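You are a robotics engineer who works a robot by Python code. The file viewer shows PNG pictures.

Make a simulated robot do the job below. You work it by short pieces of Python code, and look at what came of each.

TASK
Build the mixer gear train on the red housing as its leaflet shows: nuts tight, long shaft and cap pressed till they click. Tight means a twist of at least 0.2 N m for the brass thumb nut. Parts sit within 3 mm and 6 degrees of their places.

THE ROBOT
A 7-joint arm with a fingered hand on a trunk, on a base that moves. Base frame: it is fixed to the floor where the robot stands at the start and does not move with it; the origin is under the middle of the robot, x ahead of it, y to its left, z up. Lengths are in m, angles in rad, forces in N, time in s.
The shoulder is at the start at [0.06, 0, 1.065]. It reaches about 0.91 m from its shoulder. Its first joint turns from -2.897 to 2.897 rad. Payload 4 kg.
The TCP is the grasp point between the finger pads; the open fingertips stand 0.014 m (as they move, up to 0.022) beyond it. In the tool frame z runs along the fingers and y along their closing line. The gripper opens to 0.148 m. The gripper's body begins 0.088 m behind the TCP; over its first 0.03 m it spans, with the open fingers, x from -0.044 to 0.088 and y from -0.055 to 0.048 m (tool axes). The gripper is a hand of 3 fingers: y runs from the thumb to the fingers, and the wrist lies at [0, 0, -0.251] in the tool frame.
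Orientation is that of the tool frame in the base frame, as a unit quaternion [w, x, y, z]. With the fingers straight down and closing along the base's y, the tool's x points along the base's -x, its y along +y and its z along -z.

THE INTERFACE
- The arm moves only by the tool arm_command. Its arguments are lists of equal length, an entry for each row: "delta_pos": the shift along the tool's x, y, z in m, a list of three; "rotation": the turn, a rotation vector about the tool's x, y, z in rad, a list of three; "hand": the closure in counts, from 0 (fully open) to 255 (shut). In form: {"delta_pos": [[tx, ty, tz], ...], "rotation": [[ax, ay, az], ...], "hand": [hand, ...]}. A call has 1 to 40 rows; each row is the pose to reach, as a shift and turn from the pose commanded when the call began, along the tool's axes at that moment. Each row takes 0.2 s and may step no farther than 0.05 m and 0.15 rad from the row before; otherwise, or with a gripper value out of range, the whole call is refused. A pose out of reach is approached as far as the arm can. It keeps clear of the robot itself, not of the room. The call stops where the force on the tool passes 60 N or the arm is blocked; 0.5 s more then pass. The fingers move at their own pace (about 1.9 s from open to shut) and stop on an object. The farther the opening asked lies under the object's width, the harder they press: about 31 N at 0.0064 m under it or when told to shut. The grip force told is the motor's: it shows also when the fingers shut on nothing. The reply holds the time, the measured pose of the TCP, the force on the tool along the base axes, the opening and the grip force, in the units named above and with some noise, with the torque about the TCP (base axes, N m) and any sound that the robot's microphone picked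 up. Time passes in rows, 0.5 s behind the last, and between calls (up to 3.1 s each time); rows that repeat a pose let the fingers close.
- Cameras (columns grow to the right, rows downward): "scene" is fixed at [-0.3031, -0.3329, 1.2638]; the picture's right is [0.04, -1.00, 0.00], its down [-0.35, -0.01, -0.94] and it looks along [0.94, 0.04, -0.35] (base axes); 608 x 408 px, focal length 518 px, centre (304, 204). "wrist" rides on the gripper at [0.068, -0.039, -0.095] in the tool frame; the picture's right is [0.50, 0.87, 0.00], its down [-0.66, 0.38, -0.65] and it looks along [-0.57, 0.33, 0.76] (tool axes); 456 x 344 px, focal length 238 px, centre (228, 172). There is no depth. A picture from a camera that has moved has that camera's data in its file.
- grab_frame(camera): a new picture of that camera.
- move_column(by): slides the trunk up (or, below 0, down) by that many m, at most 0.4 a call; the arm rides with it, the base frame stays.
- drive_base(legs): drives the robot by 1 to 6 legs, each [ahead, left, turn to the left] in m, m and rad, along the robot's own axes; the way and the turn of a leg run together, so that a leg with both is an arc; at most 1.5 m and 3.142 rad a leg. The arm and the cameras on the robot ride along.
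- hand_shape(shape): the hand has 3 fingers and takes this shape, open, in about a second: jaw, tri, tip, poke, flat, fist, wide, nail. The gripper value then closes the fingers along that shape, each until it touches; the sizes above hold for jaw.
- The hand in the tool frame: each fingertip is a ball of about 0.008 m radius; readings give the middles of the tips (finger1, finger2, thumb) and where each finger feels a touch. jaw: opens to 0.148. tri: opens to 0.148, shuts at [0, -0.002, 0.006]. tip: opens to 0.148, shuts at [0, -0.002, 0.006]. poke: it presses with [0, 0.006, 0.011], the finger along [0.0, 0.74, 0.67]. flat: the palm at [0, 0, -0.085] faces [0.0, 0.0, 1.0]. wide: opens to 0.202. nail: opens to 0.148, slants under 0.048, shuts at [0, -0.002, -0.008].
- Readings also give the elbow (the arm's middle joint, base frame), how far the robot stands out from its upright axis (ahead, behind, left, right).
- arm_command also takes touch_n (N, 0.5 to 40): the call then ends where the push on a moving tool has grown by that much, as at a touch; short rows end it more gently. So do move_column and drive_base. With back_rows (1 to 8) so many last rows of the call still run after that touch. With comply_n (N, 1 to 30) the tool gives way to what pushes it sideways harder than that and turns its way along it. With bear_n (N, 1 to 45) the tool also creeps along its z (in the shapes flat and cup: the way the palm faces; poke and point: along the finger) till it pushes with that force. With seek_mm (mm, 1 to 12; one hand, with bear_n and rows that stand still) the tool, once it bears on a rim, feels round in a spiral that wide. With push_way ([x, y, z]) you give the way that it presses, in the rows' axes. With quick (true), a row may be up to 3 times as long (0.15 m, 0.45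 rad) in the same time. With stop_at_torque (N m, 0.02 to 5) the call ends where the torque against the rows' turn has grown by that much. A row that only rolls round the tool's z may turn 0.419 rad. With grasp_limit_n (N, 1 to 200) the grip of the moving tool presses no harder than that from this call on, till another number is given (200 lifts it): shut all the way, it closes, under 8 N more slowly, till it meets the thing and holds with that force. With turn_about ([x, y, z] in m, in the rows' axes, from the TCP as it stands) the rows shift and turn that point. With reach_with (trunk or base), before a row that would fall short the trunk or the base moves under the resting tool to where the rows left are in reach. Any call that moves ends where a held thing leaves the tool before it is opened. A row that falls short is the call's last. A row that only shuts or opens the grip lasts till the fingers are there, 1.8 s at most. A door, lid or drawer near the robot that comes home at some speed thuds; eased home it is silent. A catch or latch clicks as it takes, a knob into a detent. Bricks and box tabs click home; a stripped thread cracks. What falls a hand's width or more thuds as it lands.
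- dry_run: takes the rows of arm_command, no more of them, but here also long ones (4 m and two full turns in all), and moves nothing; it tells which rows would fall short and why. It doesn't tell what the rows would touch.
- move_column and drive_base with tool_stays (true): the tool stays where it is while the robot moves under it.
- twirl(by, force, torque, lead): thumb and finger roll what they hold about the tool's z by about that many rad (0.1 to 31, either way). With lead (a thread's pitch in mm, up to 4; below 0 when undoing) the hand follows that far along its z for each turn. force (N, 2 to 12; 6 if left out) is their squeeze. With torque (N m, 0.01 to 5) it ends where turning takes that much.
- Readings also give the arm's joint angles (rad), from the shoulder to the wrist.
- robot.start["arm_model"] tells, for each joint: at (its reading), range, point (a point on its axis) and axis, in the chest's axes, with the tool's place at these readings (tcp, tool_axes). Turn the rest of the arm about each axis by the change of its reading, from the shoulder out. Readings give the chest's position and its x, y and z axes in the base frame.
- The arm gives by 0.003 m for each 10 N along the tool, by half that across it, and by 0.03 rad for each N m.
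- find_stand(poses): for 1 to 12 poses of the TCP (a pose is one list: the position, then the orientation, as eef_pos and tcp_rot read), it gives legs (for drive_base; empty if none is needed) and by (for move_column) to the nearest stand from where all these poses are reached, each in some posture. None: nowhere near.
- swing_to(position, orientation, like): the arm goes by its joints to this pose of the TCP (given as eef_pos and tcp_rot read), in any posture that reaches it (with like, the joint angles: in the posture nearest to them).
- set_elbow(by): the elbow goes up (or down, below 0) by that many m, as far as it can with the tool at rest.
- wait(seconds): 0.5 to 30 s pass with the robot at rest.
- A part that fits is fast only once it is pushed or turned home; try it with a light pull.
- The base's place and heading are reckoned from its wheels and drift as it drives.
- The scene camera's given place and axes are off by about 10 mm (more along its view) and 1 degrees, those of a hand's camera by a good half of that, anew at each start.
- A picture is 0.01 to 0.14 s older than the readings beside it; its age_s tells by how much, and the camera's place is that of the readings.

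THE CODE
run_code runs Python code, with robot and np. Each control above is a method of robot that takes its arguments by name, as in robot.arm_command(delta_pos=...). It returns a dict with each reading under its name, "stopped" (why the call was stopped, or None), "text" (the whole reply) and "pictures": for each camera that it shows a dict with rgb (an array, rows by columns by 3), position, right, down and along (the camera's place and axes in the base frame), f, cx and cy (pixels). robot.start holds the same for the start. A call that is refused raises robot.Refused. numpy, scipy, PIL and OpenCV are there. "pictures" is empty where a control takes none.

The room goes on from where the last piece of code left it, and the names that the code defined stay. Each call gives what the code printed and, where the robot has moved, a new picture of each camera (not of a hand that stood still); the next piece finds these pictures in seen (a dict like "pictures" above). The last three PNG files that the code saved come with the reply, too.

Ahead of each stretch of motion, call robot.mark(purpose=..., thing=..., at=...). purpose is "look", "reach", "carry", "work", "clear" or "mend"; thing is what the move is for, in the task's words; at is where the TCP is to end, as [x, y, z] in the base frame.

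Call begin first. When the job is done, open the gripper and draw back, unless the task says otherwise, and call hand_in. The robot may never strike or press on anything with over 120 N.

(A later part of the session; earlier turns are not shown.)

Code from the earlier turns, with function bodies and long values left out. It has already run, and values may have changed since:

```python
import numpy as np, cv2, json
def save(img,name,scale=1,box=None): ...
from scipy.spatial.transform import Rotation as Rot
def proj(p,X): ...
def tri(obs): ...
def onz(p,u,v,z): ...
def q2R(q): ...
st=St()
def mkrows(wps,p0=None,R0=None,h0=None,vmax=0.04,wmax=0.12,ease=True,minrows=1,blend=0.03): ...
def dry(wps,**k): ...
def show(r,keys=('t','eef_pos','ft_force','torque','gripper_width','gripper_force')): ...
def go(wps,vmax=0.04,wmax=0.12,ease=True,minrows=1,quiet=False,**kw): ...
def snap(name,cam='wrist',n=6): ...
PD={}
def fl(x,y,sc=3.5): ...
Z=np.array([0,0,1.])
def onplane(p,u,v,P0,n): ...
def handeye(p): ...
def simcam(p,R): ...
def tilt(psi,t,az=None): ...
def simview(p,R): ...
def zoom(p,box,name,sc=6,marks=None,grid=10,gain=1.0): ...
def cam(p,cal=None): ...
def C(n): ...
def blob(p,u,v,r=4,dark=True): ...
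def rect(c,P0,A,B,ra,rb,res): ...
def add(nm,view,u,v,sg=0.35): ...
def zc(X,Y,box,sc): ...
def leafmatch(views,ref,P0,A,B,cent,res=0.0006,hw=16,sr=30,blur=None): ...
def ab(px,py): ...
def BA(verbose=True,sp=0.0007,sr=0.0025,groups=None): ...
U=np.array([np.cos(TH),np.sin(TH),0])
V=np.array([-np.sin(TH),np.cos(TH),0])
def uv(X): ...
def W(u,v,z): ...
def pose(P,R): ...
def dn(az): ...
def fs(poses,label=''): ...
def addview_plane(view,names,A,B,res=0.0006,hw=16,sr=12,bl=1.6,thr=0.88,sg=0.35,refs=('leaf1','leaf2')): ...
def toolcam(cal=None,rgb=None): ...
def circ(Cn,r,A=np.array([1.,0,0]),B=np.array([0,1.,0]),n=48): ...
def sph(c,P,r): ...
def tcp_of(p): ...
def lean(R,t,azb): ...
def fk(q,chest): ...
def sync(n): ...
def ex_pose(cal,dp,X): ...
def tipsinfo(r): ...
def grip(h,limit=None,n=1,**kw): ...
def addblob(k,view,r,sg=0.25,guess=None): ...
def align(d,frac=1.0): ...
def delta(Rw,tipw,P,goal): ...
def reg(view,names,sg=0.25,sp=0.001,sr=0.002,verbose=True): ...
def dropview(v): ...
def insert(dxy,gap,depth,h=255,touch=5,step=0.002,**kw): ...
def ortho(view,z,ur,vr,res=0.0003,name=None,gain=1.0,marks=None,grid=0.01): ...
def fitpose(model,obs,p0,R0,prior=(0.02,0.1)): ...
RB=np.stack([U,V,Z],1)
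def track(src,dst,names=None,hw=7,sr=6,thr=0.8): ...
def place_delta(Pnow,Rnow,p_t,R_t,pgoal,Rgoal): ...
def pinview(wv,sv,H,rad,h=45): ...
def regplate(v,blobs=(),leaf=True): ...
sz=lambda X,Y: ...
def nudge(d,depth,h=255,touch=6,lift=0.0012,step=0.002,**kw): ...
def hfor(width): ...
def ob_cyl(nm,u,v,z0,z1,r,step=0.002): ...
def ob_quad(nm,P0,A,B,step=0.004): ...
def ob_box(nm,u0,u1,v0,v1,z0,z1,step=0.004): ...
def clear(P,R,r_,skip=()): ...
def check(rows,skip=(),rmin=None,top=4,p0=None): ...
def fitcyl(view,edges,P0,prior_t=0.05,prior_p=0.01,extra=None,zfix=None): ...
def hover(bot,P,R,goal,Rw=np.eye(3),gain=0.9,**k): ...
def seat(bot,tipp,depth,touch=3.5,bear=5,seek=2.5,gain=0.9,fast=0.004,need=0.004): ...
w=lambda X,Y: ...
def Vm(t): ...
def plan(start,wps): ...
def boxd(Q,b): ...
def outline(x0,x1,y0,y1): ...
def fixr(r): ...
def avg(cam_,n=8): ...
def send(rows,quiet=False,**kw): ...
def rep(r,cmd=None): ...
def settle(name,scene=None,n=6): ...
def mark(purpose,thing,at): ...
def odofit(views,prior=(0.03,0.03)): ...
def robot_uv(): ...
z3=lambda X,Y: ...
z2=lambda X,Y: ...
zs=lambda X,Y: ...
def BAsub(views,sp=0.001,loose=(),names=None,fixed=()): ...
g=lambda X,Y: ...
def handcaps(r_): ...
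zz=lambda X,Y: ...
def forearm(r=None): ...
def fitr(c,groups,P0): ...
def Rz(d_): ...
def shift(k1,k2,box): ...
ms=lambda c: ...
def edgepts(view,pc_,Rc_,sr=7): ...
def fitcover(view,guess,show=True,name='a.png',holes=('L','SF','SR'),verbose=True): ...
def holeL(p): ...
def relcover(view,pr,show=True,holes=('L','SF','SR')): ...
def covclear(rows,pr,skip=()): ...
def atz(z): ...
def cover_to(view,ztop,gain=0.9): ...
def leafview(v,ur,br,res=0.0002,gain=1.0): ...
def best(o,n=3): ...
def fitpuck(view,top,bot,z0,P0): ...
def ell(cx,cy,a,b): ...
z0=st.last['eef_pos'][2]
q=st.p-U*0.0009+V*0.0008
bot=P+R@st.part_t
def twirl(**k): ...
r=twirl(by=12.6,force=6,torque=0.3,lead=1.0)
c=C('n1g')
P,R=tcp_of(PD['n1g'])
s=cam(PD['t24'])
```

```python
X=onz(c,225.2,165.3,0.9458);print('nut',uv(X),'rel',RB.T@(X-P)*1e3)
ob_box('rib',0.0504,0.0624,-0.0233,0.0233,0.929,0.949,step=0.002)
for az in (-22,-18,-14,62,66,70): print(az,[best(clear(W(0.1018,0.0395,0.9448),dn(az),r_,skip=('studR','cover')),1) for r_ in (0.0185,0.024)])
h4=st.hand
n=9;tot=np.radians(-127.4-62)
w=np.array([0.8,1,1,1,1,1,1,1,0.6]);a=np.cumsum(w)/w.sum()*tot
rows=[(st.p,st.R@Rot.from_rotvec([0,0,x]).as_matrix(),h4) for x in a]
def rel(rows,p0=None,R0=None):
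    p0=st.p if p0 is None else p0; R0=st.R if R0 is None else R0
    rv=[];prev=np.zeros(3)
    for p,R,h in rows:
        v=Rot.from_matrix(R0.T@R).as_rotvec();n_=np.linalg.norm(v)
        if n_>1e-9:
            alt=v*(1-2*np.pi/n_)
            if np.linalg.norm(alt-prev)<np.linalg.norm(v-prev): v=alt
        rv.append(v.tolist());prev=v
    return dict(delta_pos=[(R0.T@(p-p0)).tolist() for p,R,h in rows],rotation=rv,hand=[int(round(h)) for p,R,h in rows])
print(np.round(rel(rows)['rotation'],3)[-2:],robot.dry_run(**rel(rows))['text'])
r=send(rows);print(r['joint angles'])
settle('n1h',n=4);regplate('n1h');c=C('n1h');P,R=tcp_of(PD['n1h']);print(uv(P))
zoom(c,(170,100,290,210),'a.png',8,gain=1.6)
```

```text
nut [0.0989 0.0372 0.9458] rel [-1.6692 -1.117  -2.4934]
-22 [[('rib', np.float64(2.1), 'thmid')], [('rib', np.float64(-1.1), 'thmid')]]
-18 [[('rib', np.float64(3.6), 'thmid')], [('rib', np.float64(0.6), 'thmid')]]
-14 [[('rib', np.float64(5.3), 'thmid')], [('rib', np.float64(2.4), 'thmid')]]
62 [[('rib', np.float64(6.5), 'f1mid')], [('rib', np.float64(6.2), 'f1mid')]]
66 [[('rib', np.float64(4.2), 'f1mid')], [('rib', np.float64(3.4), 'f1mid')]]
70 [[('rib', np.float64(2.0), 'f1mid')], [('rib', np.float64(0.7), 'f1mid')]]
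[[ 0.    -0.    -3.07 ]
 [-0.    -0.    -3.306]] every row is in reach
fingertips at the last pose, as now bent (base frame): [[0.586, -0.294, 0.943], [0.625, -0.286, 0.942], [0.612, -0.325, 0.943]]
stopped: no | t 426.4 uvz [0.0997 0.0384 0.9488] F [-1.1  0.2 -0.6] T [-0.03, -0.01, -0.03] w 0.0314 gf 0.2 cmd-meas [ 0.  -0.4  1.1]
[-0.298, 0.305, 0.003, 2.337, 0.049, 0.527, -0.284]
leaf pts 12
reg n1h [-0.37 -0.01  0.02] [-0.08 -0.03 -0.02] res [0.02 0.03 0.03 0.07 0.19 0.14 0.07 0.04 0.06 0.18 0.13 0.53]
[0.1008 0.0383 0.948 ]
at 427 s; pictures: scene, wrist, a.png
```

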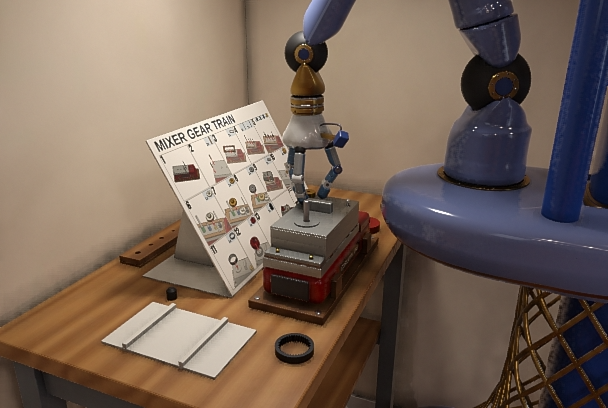

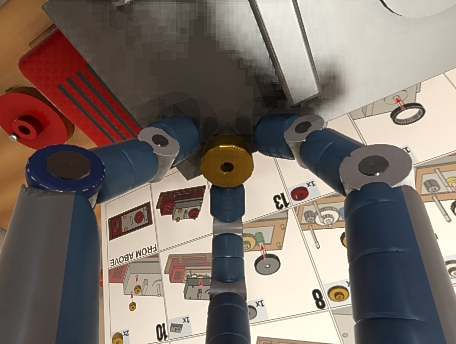

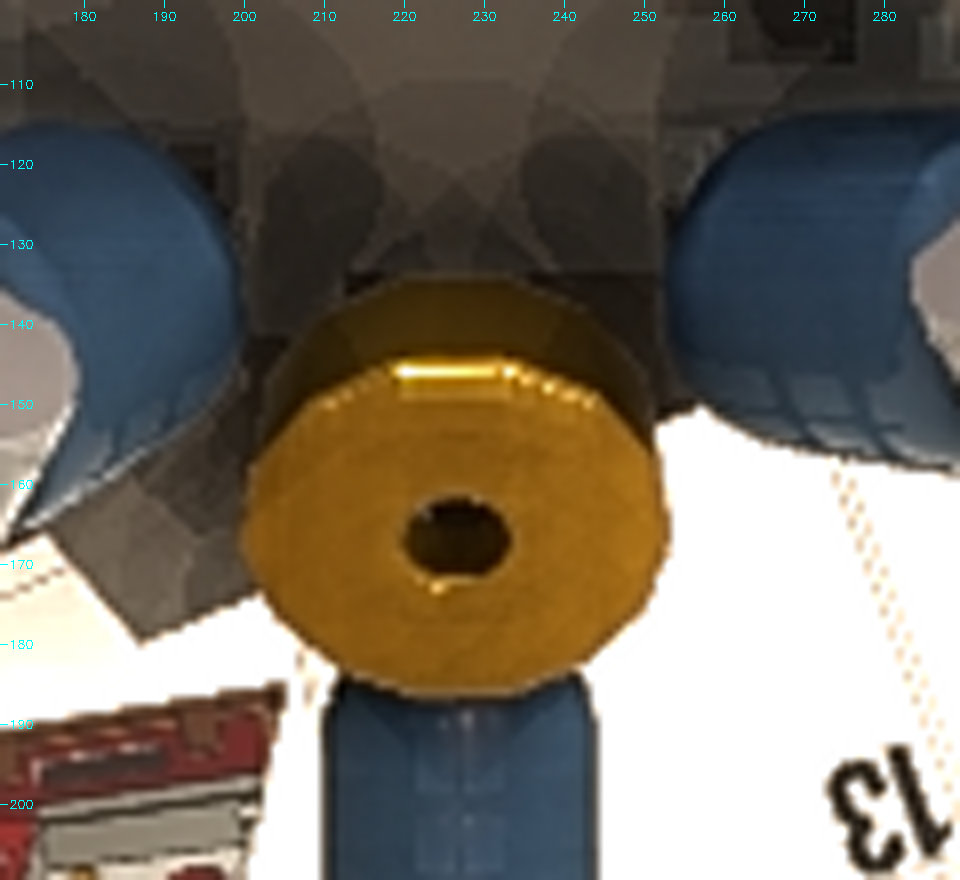

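```python
Xn,e=tri([(C('n1g'),225.2,165.3),(c,226.6,166.6)]);print(uv(Xn),e)
Xn2,e=tri([(cam(PD['t24']),308.1,190.8),(c,226.6,166.6)]);print(uv(Xn2),e)
for z in (0.945,0.946,0.947): print(uv(onz(c,226.6,166.6,z)))
poly=[(199.7,166),(253,166),(226,186.8),(226.5,144),(203,177),(249.5,177),(207.5,151),(245.5,151)]
fitcyl('n1h',[(0,0.0033,ell(226.6,166.6,6.7,5.0)),(0,0.0134,poly),(0.0095,0.0134,[(226,133.8),(212,138),(241,137.5)])],W(0.1016,0.039,0.946),prior_t=0.2)
```

```text
[0.1006 0.0388 0.9483] [0.0004, 0.0004]
[0.101  0.0386 0.9482] [0.0001, 0.0001]
[0.1021 0.0408 0.945 ]
[0.1018 0.0401 0.946 ]
[0.1014 0.0394 0.947 ]
fit: top [0.1014 0.0393 0.9475] axis tilt deg (u,v) [-0.7  0. ] rms px 0.32 sd mm [0.2 0.2 0.4] deg [0.8 0.8]
at 427 s; pictures: none, as the robot has not moved
```

```python
sync('n1h');st.R=tcp_of(PD['n1h'])[1] if False else st.R
NP=W(0.1014,0.0393,0.9480);hOp=hfor(0.031)
def strokes(P_,a0,a1,n,pitch=0.001,first=True):
    rows=[];z=0;span=a0-a1
    fr=np.array([0.24,0.52,0.79,0.95,1.0])
    for k in range(n):
        if k or not first:
            rows+=[(P_-Z*z,dn(a1+span*f),hOp) for f in (0.28,0.57,0.86,1.0)]
        else: rows+=[(P_,dn(a0),hOp)]
        rows+=[(P_-Z*z,dn(a0),255)]
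        dz=pitch*span/360
        rows+=[(P_-Z*(z+dz*f),dn(a0-span*f),255) for f in (0.25,0.54,0.83,1.0)];z+=dz
        rows+=[(P_-Z*z,dn(a1),hOp)]
    return rows,P_-Z*z
rows,NP2=strokes(NP,64,-16,4)
print(len(rows))
r=send(rows,grasp_limit_n=10);tipsinfo(r);NP=NP2
settle('n1i','t25',n=4)
try: regplate('n1i')
except Exception as e: print(e)
c=C('n1i');P,R=tcp_of(PD['n1i']);print(uv(P))
zoom(c,(170,100,290,210),'a.png',8,gain=1.6)
save(np.hstack([zoom(cam(PD[k]),(295,178,325,205),None,22,gain=1.5) for k in ('t24','t25')]),'b.png')
```

```text
37
stopped: no | t 440.7 uvz [0.1008 0.0375 0.9471] F [ 0.9  0.2 -0.1] T [-0.02, 0.0, 0.02] w 0.0306 gf 0.1 cmd-meas [0.6 1.8 0. ]
   tips [[0.0196, 0.0115, 0.0053], [-0.0192, 0.0117, 0.0063], [0.0004, -0.0231, 0.0064]] mean mm [0.3 0.  6. ]
leaf pts 5
reg n1i [-0.19  1.24  0.58] [ 0.07 -0.03 -0.08] res [0.13 0.09 0.2  0.12 0.2 ]
[0.1029 0.038  0.9474]
at 441 s; pictures: scene, wrist, a.png, b.png
```

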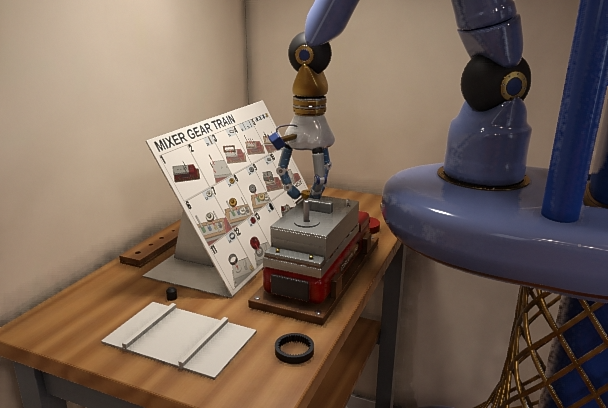

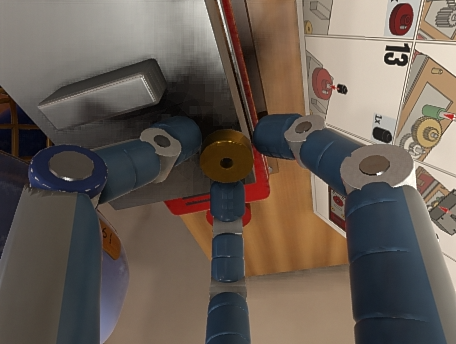

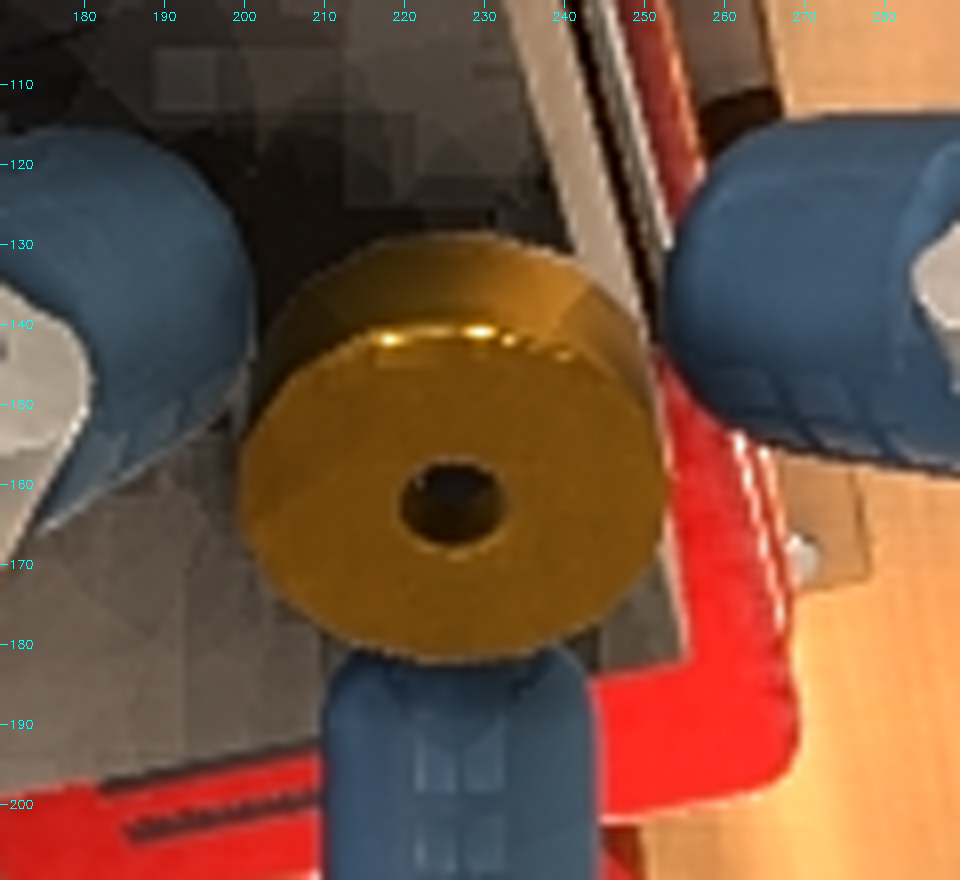

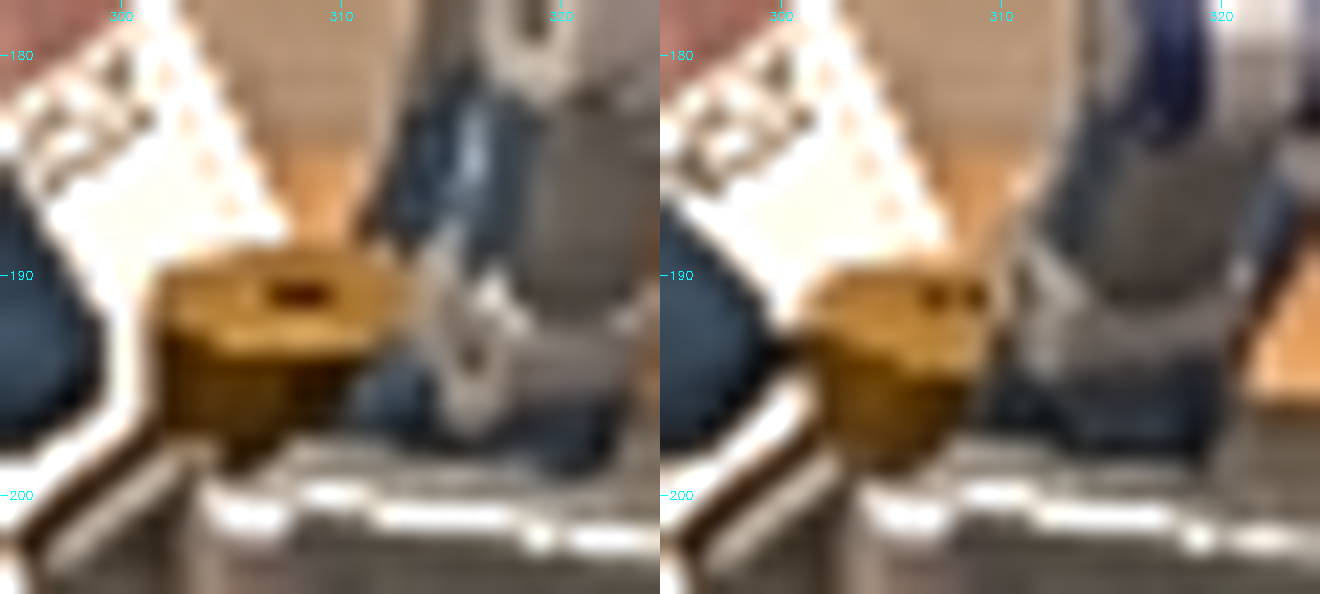

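```python
def nutz(view,px,xy=(0.1014,0.0393)):
    c=C(view);zs=np.arange(0.938,0.952,0.0001);X=np.array([uv(onz(c,*px,z))[:2] for z in zs]);d=np.linalg.norm(X-xy,axis=1);i=d.argmin();print(view,'nut top z',zs[i].round(4),'miss',d[i].round(4))
nutz('n1h',(226.6,166.6));nutz('n1i',(226.1,162.1))
def stroke1(a0,a1,lim=0.15,force=10,pitch=0.001,fr=(0.2,0.42,0.64,0.86,1.0),back=True):
    global NP
    azn=float(np.degrees(np.arctan2(*(RB.T@st.R@np.array([-0.866,0.5,0]))[[1,0]])))
    rows=[]
    if back:
        if st.hand>hOp+3: rows+=[(NP,st.R,hOp)]
        k=max(1,int(np.ceil(abs(a0-azn)/21)));rows+=[(NP,dn(azn+(a0-azn)*f),hOp) for f in np.linspace(0,1,k+1)[1:]]
    rows+=[(NP,dn(a0),255)]
    send(rows,quiet=True,grasp_limit_n=force)
    dz=pitch*(a0-a1)/360
    r=send([(NP-Z*dz*f,dn(a0+(a1-a0)*f),255) for f in fr],quiet=True,stop_at_torque=lim)
    azn=float(np.degrees(np.arctan2(*(RB.T@q2R(r['tcp_rot'])@np.array([-0.866,0.5,0]))[[1,0]])))
    NP=NP-Z*pitch*(a0-azn)/360
    print('t',r['t'],'az',round(azn,1),'T',r['torque'],'F',(RB.T@r['ft_force']).round(1),'gf',r['gripper_force'],'z',r['eef_pos'][2],r['stopped'])
    for l in r['text'].split('\n'):
        if 'sound' in l or 'crack' in l or 'click' in l: print('   >',l)
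    return r
NP=NP-U*0.0005+V*0.0005
for i in range(4):
    r=stroke1(64,-16)
    if r['stopped']: break
snap('n1j',n=4);regplate('n1j');c=C('n1j');print(uv(tcp_of(PD['n1j'])[0]))
zoom(c,(170,100,290,210),'a.png',8,gain=1.6)
```

```text
n1h nut top z 0.9472 miss 0.0001
n1i nut top z 0.9467 miss 0.001
t 444.8 az -16.2 T [-0.02, -0.03, 0.02] F [ 2.9  1.5 -0.1] gf 9.6 z 0.9481 None
t 449.4 az -16.0 T [-0.03, 0.0, 0.02] F [ 1.7 -2.2  1.4] gf 9.8 z 0.946 None
t 453.8 az -16.2 T [-0.01, 0.06, 0.06] F [-0.5 -3.3  0.2] gf 10.1 z 0.948 None
t 458.2 az -16.0 T [-0.06, 0.1, 0.06] F [ 0.3 -3.4  0.9] gf 10.2 z 0.9475 None
leaf pts 3
reg n1j [-0.03  1.19 -0.59] [ 0.09 -0.02  0.11] res [0.15 0.33 0.28]
[0.1005 0.0382 0.9472]
at 458 s; pictures: scene, wrist, a.png
```

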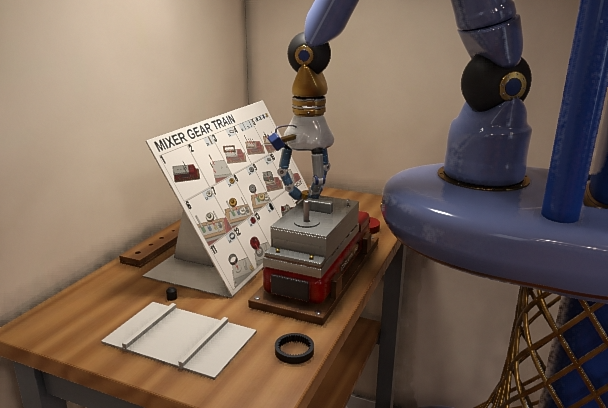

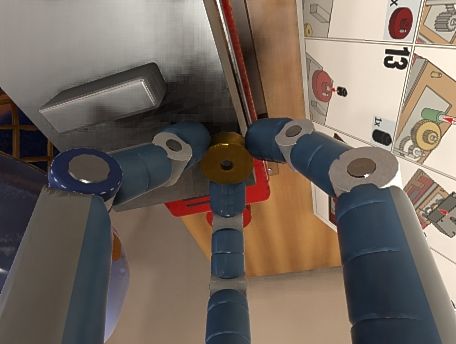

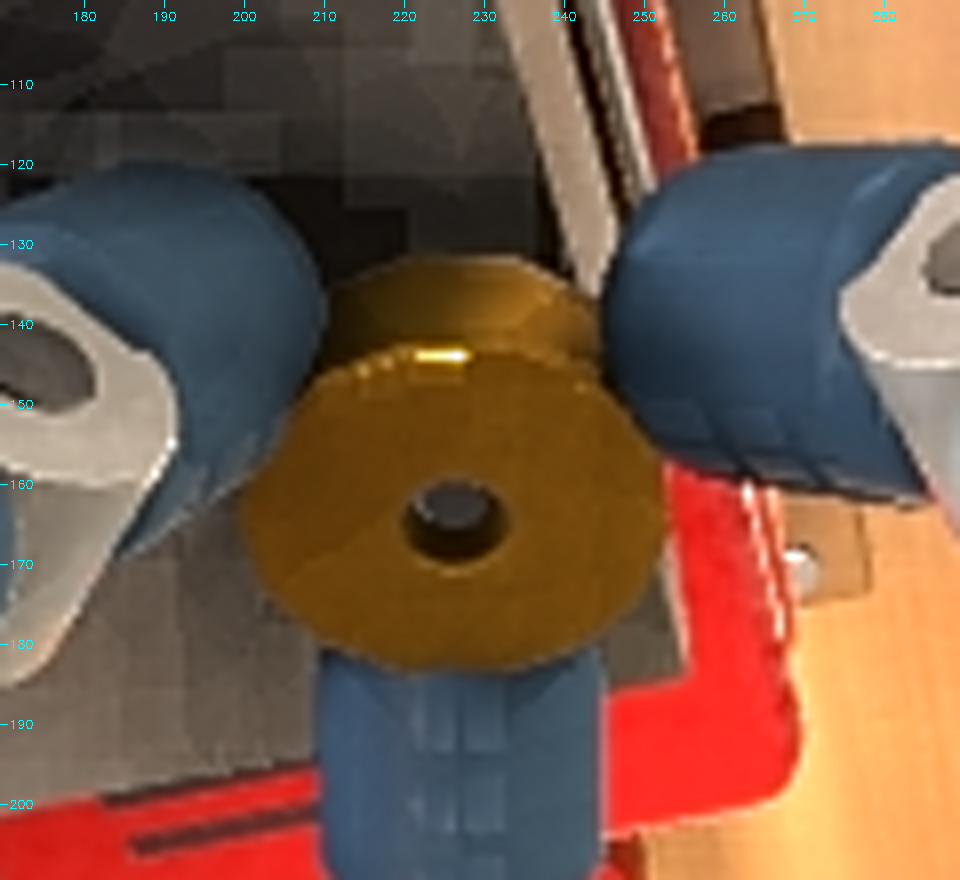

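```python
nutz('n1j',(226.4,164.7))
NP=NP-V*0.0006
for i in range(9):
    r=stroke1(64,-16)
    if r['stopped']: break
snap('n1k',n=4);regplate('n1k');c=C('n1k');print(uv(tcp_of(PD['n1k'])[0]))
zoom(c,(170,100,290,210),'a.png',8,gain=1.6)
```

```text
n1j nut top z 0.9456 miss 0.0013
t 462.8 az -16.0 T [-0.04, 0.03, 0.04] F [ 1.1 -0.6  0.5] gf 9.8 z 0.9471 None
t 467.8 az -15.8 T [-0.04, 0.05, 0.17] F [-0.7 -1.8  1.2] gf 10.2 z 0.9463 stopped in row 5: the torque grew by the amount asked; the commanded pose is now the measured one
leaf pts 3
reg n1k [0.38 0.67 0.37] [ 0.05 -0.08 -0.02] res [0.12 0.05 0.13]
[0.1014 0.0371 0.9467]
at 468 s; pictures: scene, wrist, a.png
```

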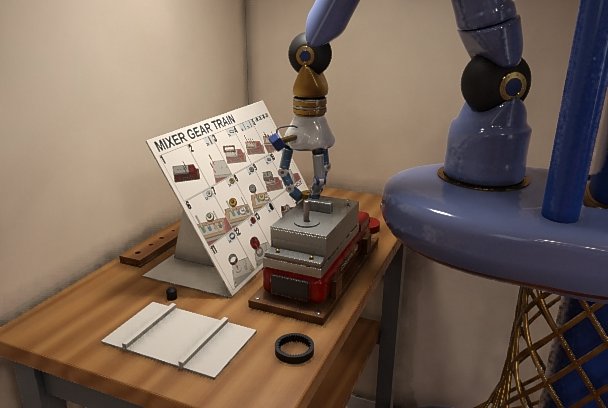

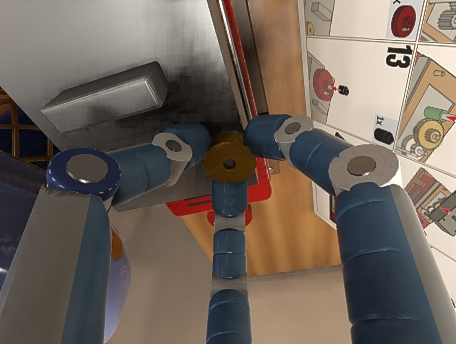

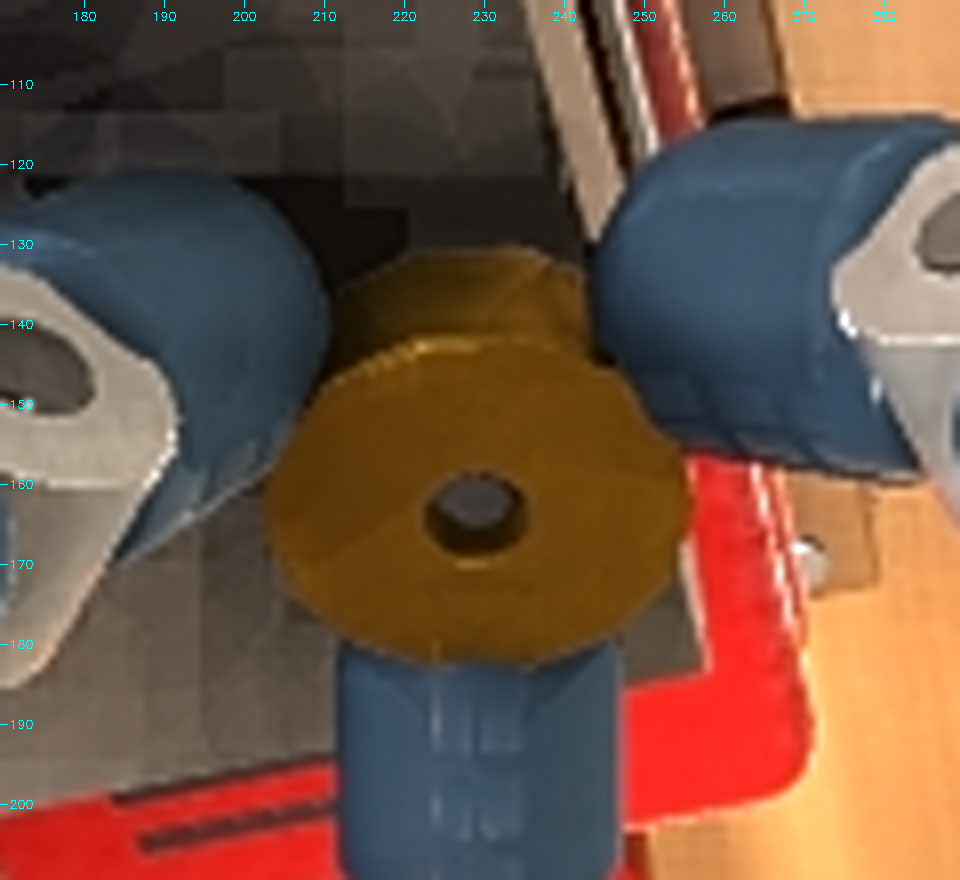

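```python
NP=NP+V*0.0004
r=stroke1(58,-2,lim=0.27,force=24,fr=np.linspace(0,1,19)[1:])
r=fixr(robot.wait(seconds=0.5));st.last=r;rep(r);tipsinfo(r)
snap('n1l',n=4);regplate('n1l');c=C('n1l');print(uv(tcp_of(PD['n1l'])[0]))
zoom(c,(170,100,290,210),'a.png',8,gain=1.6)
```

```text
t 475.1 az -1.9 T [0.0, 0.03, 0.25] F [ 0.3 -7.9  3.2] gf 24.3 z 0.946 None
stopped: no | t 475.6 uvz [0.1007 0.0365 0.9459] F [ 0.2 -7.4  4.3] T [-0.03, 0.02, 0.22] w 0.0177 gf 23.8 cmd-meas 
   > mean force: [-2.15, -7.12, 3.91]
   > touch: [[0.0119, 0.0067, 0.0036], [-0.0086, 0.0054, 0.0042], [-0.0003, -0.0114, 0.0053]]
   tips [[0.0134, 0.0079, 0.0039], [-0.0109, 0.0061, 0.0045], [0.0002, -0.0143, 0.0057]] mean mm [ 0.9 -0.1  4.7]
leaf pts 6
reg n1l [1.16 0.85 0.59] [ 0.1   0.01 -0.08] res [0.1  0.17 0.11 0.29 0.06 0.04]
[0.1026 0.0372 0.9457]
at 476 s; pictures: scene, wrist, a.png
```

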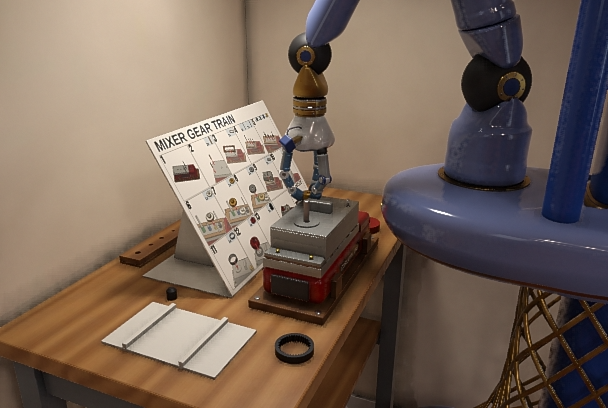

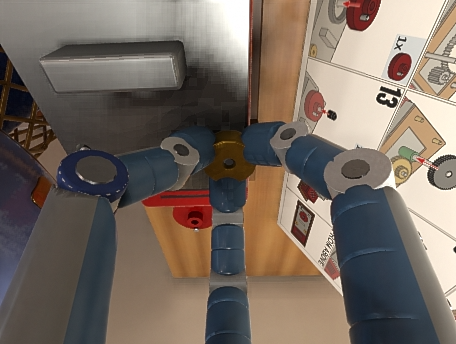

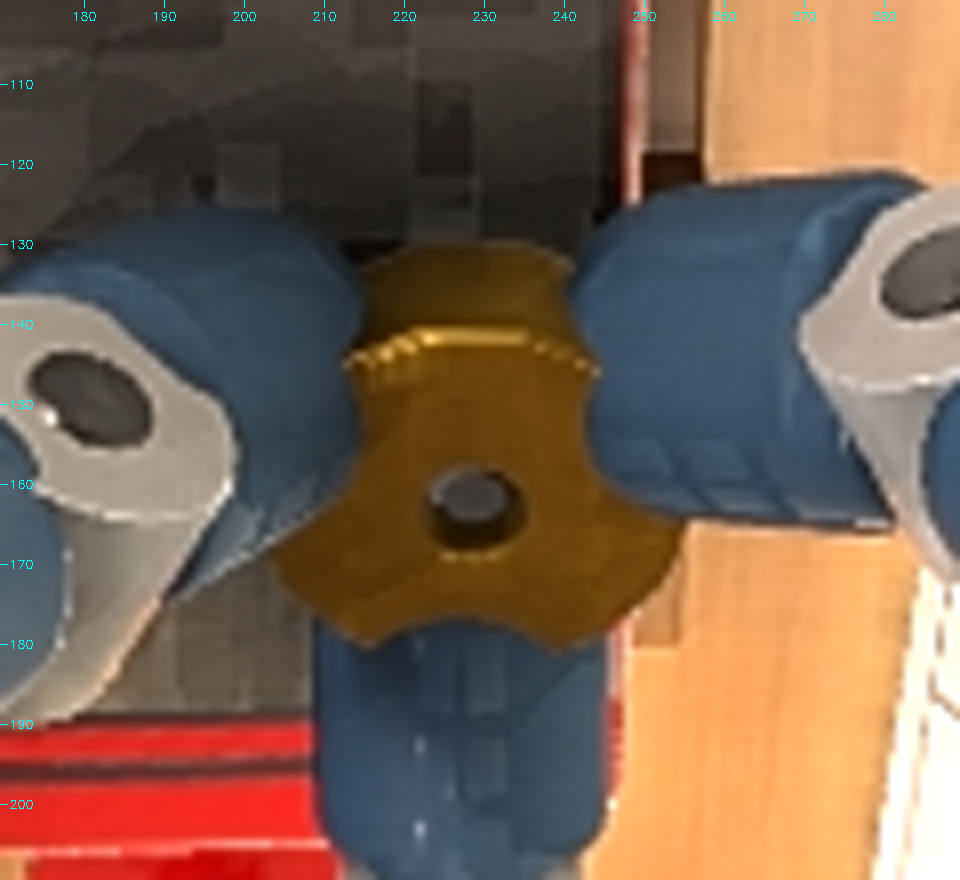

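```python
r=send([(NP,dn(a),255) for a in (-5.5,-9,-12.5,-16,-16,-16)],stop_at_torque=0.12);tipsinfo(r)
for i in range(2):
    r=fixr(robot.wait(seconds=0.5));st.last=r;print(r['torque'])
snap('n1m',n=4);c=C('n1m')
save(np.hstack([zoom(C(k),(195,120,265,190),None,10,gain=1.8) for k in ('n1l','n1m')]),'a.png')
```

```text
stopped: no | t 476.8 uvz [0.1007 0.0364 0.9454] F [ 0.8 -8.4  2.7] T [0.0, 0.01, 0.27] w 0.0166 gf 24.3 cmd-meas [0.2 3.2 0.2]
   > mean force: [-2.15, -7.23, 2.17]
   > touch: [[0.0118, 0.0067, 0.0048], [-0.0094, 0.0068, 0.0048], [0.0001, -0.0117, 0.005]]
   tips [[0.0147, 0.0083, 0.0036], [-0.0103, 0.0074, 0.0049], [-0.0004, -0.0135, 0.0053]] mean mm [1.3 0.7 4.6]
[-0.05, -0.01, 0.32]
[-0.01, 0.0, 0.28]
at 478 s; pictures: scene, wrist, a.png
```

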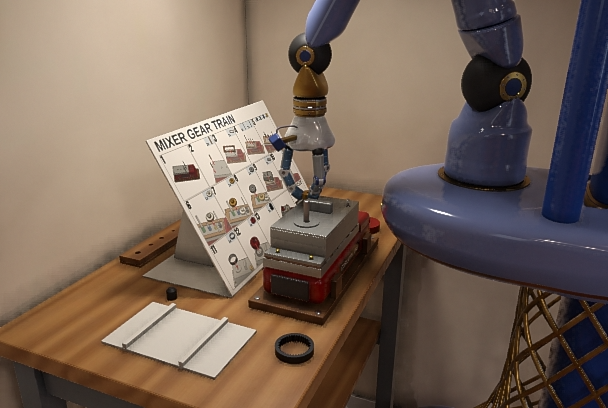

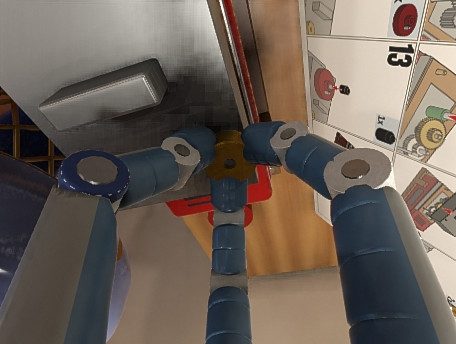

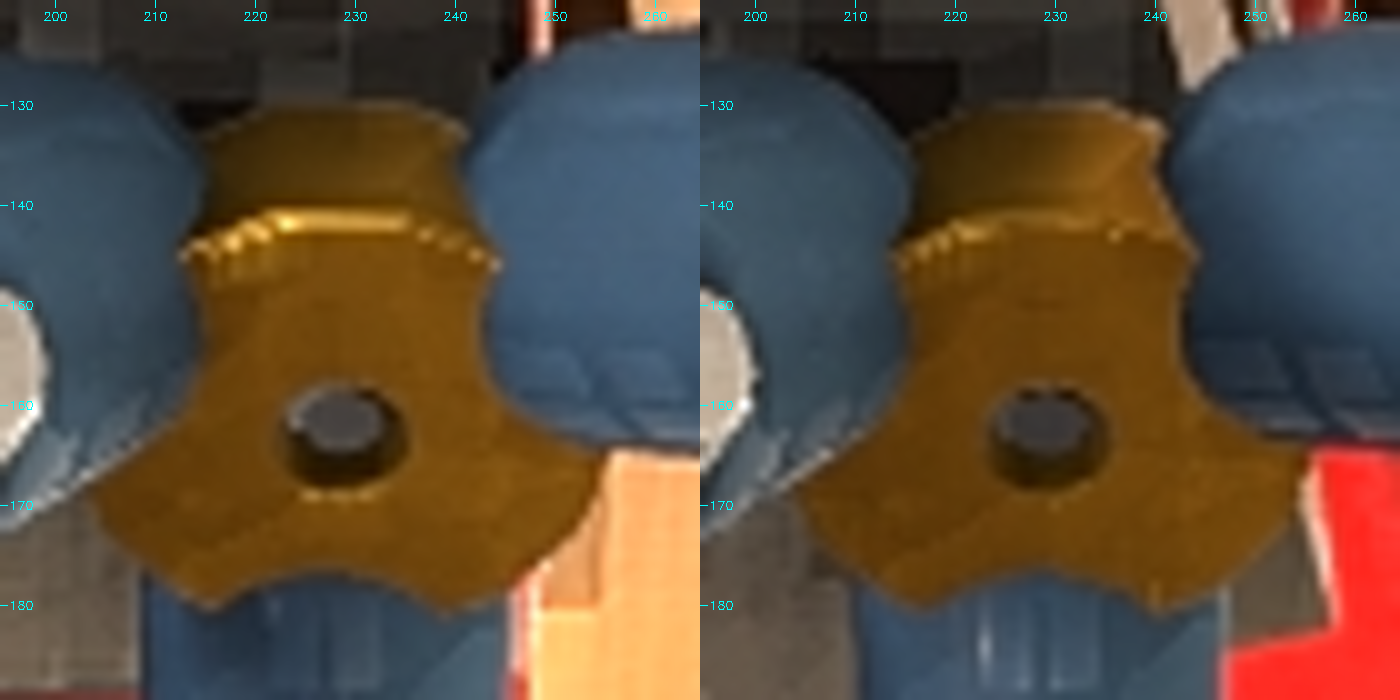

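```python
ob_cyl('nutR',0.1014,0.0393,0.929,0.945,0.0137)
st.p=tcp_of(PD['n1l'])[0];p0=st.p.copy();hN=hfor(0.036)
RN2=dn(5);G2=W(0.202,0.337,0.872)
rows=mkrows([(p0+Z*0.03,dn(-14),hN),(W(0.135,0.11,1.045),dn(-6),hN),(W(0.185,0.22,1.105),dn(2),hN),(W(0.20,0.31,1.11),RN2,hN),(W(0.202,0.338,1.075),RN2,hN),(G2,RN2,hN)],h0=hN,vmax=0.04)
check(rows,skip=('studR',),top=5);tx=robot.dry_run(**rel(rows))['text'];print(len(rows),tx)
if tx.startswith('every'):
    mark('clear','brass thumb nut',p0+Z*0.03)
    r=send([(st.p,st.R,hN)]*2)
    mark('reach','second brass thumb nut',W(0.202,0.337,0.816))
    r=send(rows);tipsinfo(r);forearm()
    settle('n2a','t26',n=4);save(PD['n2a']['rgb'],'a.png',2)
```

```text
clear mm: [('nutR', np.float64(12.1), 'f1tip', 0), ('rib', np.float64(14.4), 'thtip', 0), ('leafback', np.float64(16.5), 'thprox', 12), ('backwall', np.float64(17.7), 'f1prox', 11), ('leaflet', np.float64(19.9), 'thprox', 12)]
17 every row is in reach
fingertips at the last pose, as now bent (base frame): [[0.805, -0.039, 0.868], [0.822, -0.058, 0.867], [0.8, -0.064, 0.867]]
stopped: no | t 480.0 uvz [0.0995 0.0351 0.9472] F [-0.4 -0.   2.6] T [0.0, 0.0, -0.01] w 0.036 gf 0.2 cmd-meas [ 3.1  2.1 -1.5]
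   > mean force: [-0.01, -0.81, 1.42]
   > touch: [-, [-0.02, 0.0137, 0.0145], [0.0032, -0.0276, 0.0149]]
stopped: no | t 484.0 uvz [0.2021 0.3381 0.8731] F [ 0.4 -0.1  0.1] T [-0.03, 0.01, 0.02] w 0.0365 gf 0.1 cmd-meas [-0.1 -1.1 -1.1]
   tips [[0.0225, 0.0127, 0.0061], [-0.0225, 0.0132, 0.005], [-0.0006, -0.0261, 0.0057]] mean mm [-0.2 -0.1  5.6]
  elbow [0.1748 0.0537 1.277 ] forearm dir [-0.11 -0.82  0.57] axis to leaflet edge 0.094 at 0.033 from wrist fk tcp [0.2019 0.3387 0.8727]
at 485 s; pictures: scene, wrist, a.png
```

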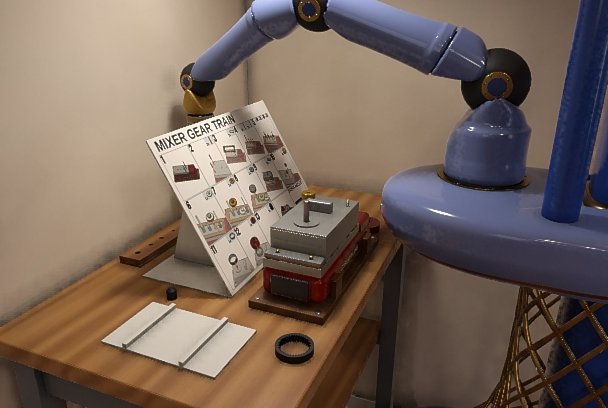

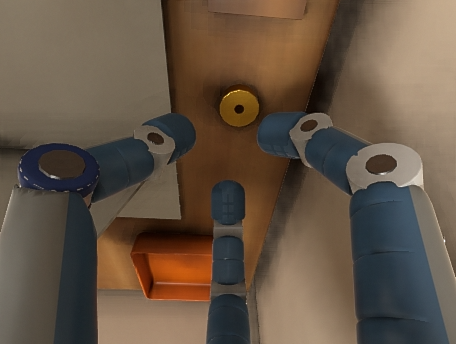

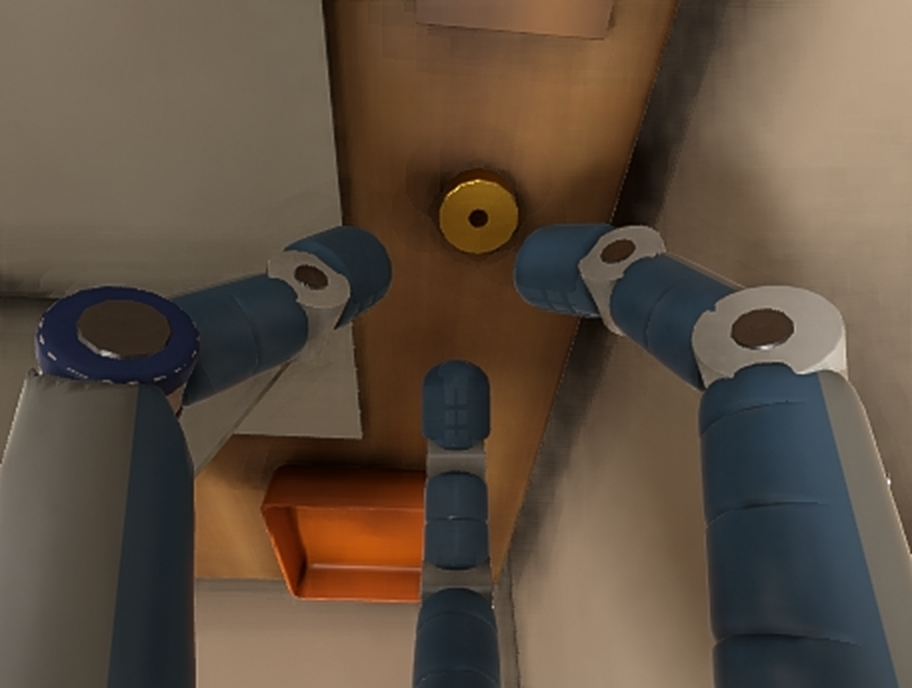

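```python
c=C('n2a');P,R=tcp_of(PD['n2a']);b=blob(PD['n2a'],239,109,6.5);X=onz(c,*b,0.8148);print(b,uv(X),uv(P),uv(st.last['eef_pos']),'rel',RB.T@(X-P)*1e3)
zoom(c,(210,76,270,136),'a.png',12,[proj(c,circ(X,0.0033)),proj(c,circ(X,0.0134)),proj(c,circ(X-Z*0.0095,0.0134))],gain=1.6)
print(best(clear(np.r_[X[:2],0.816],st.R,0.027),4))
```

```text
(np.float64(238.70797262452348), np.float64(108.7468957368863)) [0.2015 0.3471 0.8148] [0.2036 0.3389 0.8733] [0.2022 0.3381 0.8732] rel [ -2.0787   8.1923 -58.4779]
[('backwall', np.float64(8.9), 'f1prox'), ('leafback', np.float64(46.5), 'wrist'), ('leaflet', np.float64(50.0), 'wrist'), ('gusset2', np.float64(56.8), 'f2tip')]
at 485 s; pictures: a.png
```

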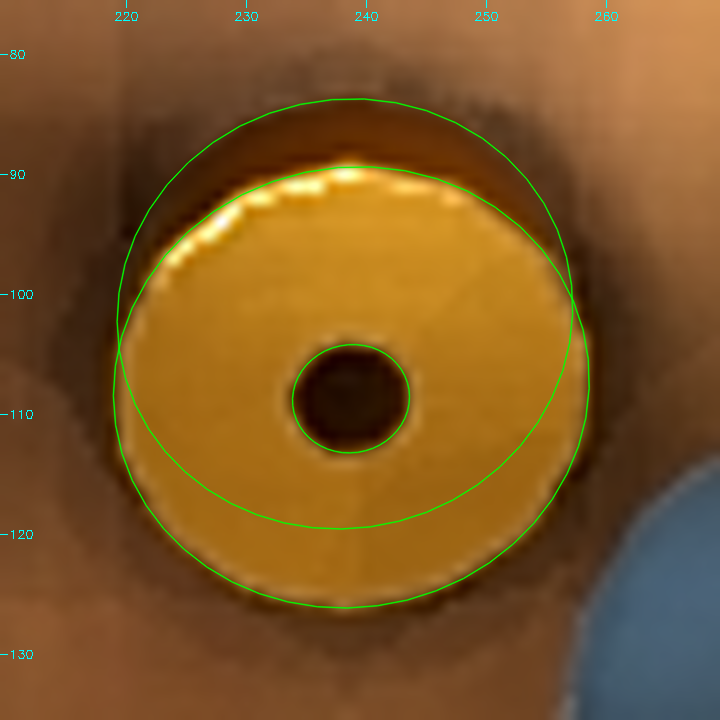

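```python
RN2=dn(16);d=(X-P);G=st.p+d*[1,1,0];G[2]=st.p[2]-(P[2]-0.8165)
r=go([(G+Z*0.025,RN2,hN),(G+Z*0.006,RN2,hN)],vmax=0.022);forearm()
r=send([(G+Z*x,st.R,st.hand) for x in (0.002,0.0)],touch_n=4)
r=grip(255,limit=10,n=3)
snap('n2b',n=3);c=C('n2b');P,R=tcp_of(PD['n2b']);print(uv(P))
zoom(c,(170,110,290,220),'a.png',8,gain=1.6)
```

```text
stopped: no | t 485.8 uvz [0.2    0.3462 0.8207] F [-0.1  0.2  0.4] T [0.02, -0.02, 0.02] w 0.0365 gf 0.0 cmd-meas [-0.1 -1.1  0.5]
  elbow [0.1806 0.0673 1.2364] forearm dir [-0.08 -0.8   0.6 ] axis to leaflet edge 0.059 at 0.067 from wrist fk tcp [0.1988 0.3467 0.8204]
stopped: no | t 486.7 uvz [0.1993 0.3478 0.8142] F [ 0.9 -0.3  2.8] T [0.0, -0.05, 0.01] w 0.0366 gf 0.0 cmd-meas [ 0.6 -2.6  1. ]
   > touch: [-, [-0.0222, 0.0117, 0.0153], -]
stopped: no | t 488.2 uvz [0.1993 0.3474 0.8155] F [-0.3  0.2  1.4] T [0.01, -0.01, -0.02] w 0.023 gf 10.2 cmd-meas [ 0.7 -2.2 -0.3]
   > mean force: [0.32, 0.03, 2.17]
   > touch: [[0.0106, 0.0055, 0.007], [-0.0121, 0.007, 0.0052], [0.0008, -0.0127, 0.0055]]
   tips [[0.0152, 0.0081, 0.005], [-0.0159, 0.0094, 0.0052], [0.0, -0.0182, 0.0057]] mean mm [-0.2 -0.2  5.3]
[0.2015 0.348  0.8137]
at 488 s; pictures: scene, wrist, a.png
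```

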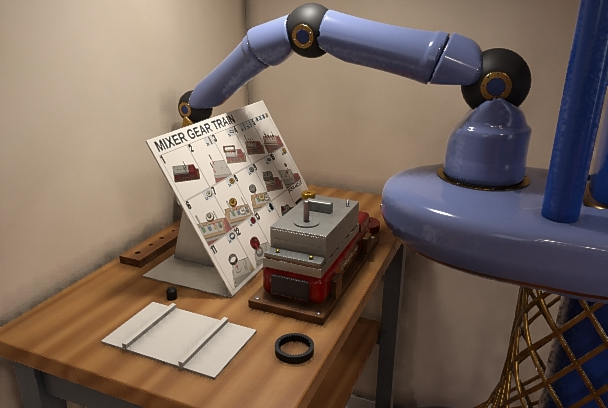

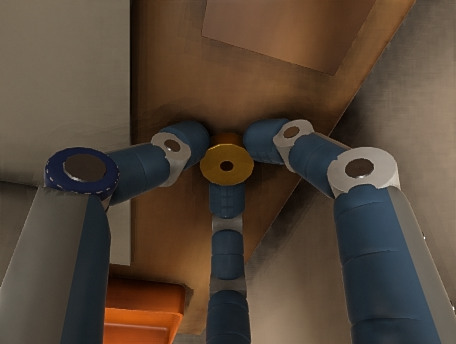

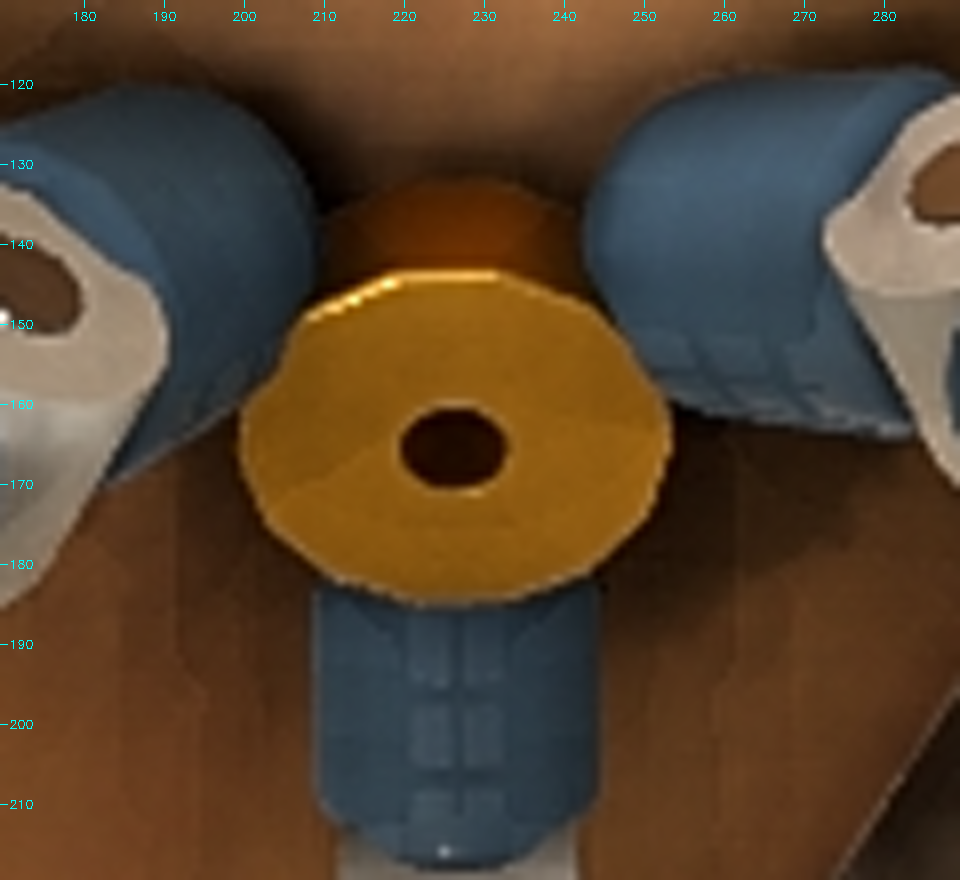

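```python
SF=W(0.1017,-0.039,0.9435);p0=st.p.copy()
base=[(p0+Z*0.26,st.R,255),(W(0.20,0.33,1.10),st.R,255),(W(0.18,0.22,1.11),dn(50),255),(W(0.12,0.05,1.02),dn(100),255),(SF+Z*0.022,dn(120),255)]
for tail in ([(SF+Z*0.004,dn(120),255)],[(SF+Z*0.006,dn(155),255),(SF+Z*0.006,dn(90),255),(SF+Z*0.006,dn(30),255),(SF+Z*0.006,dn(-35),255)]):
    print(robot.dry_run(**rel(base+tail))['text'])
print([ (az,best(clear(SF+Z*0.007,dn(az),0.024,skip=('studF','cover')),2)) for az in range(-35,160,20)])
```

```text
would fall short: row 5, 6 (row 5: joint 4 at its end (1 is at the shoulder); short by 0.004 m and 0.017 rad; the last pose is in reach with the trunk moved by -0.05 m; with reach_with the robot looks for a place from which the rows are in reach)
fingertips at the last pose, as now bent (base frame): [[0.568, -0.383, 0.943], [0.579, -0.353, 0.943], [0.599, -0.377, 0.943]]
would fall short: row 5, 6, 7, 8, 9 (row 5: joint 4 at its end (1 is at the shoulder); short by 0.004 m and 0.017 rad; the last pose is in reach with the trunk moved by -0.05 m; with reach_with the robot looks for a place from which the rows are in reach)
fingertips at the last pose, as now bent (base frame): [[0.59, -0.354, 0.945], [0.592, -0.386, 0.945], [0.564, -0.372, 0.945]]
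[(-35, [('nutR', np.float64(18.3), 'f1mid'), ('rib', np.float64(20.6), 'thtip')]), (-15, [('nutR', np.float64(20.5), 'f1mid'), ('rib', np.float64(21.1), 'f1tip')]), (5, [('rib', np.float64(9.2), 'f1mid'), ('nutR', np.float64(30.0), 'f1mid')]), (25, [('rib', np.float64(1.7), 'f1mid'), ('chest', np.float64(23.3), 'thprox')]), (45, [('rib', np.float64(1.4), 'f1mid'), ('chest', np.float64(15.8), 'thprox')]), (65, [('rib', np.float64(10.1), 'f1tip'), ('chest', np.float64(15.6), 'thprox')]), (85, [('nutR', np.float64(18.3), 'f2mid'), ('rib', np.float64(20.6), 'f1tip')]), (105, [('nutR', np.float64(20.5), 'f2mid'), ('rib', np.float64(21.1), 'f2tip')]), (125, [('rib', np.float64(9.2), 'f2mid'), ('nutR', np.float64(30.0), 'f2mid')]), (145, [('rib', np.float64(1.7), 'f2mid'), ('chest', np.float64(23.3), 'f1prox')])]
at 488 s; pictures: scene, wrist
```

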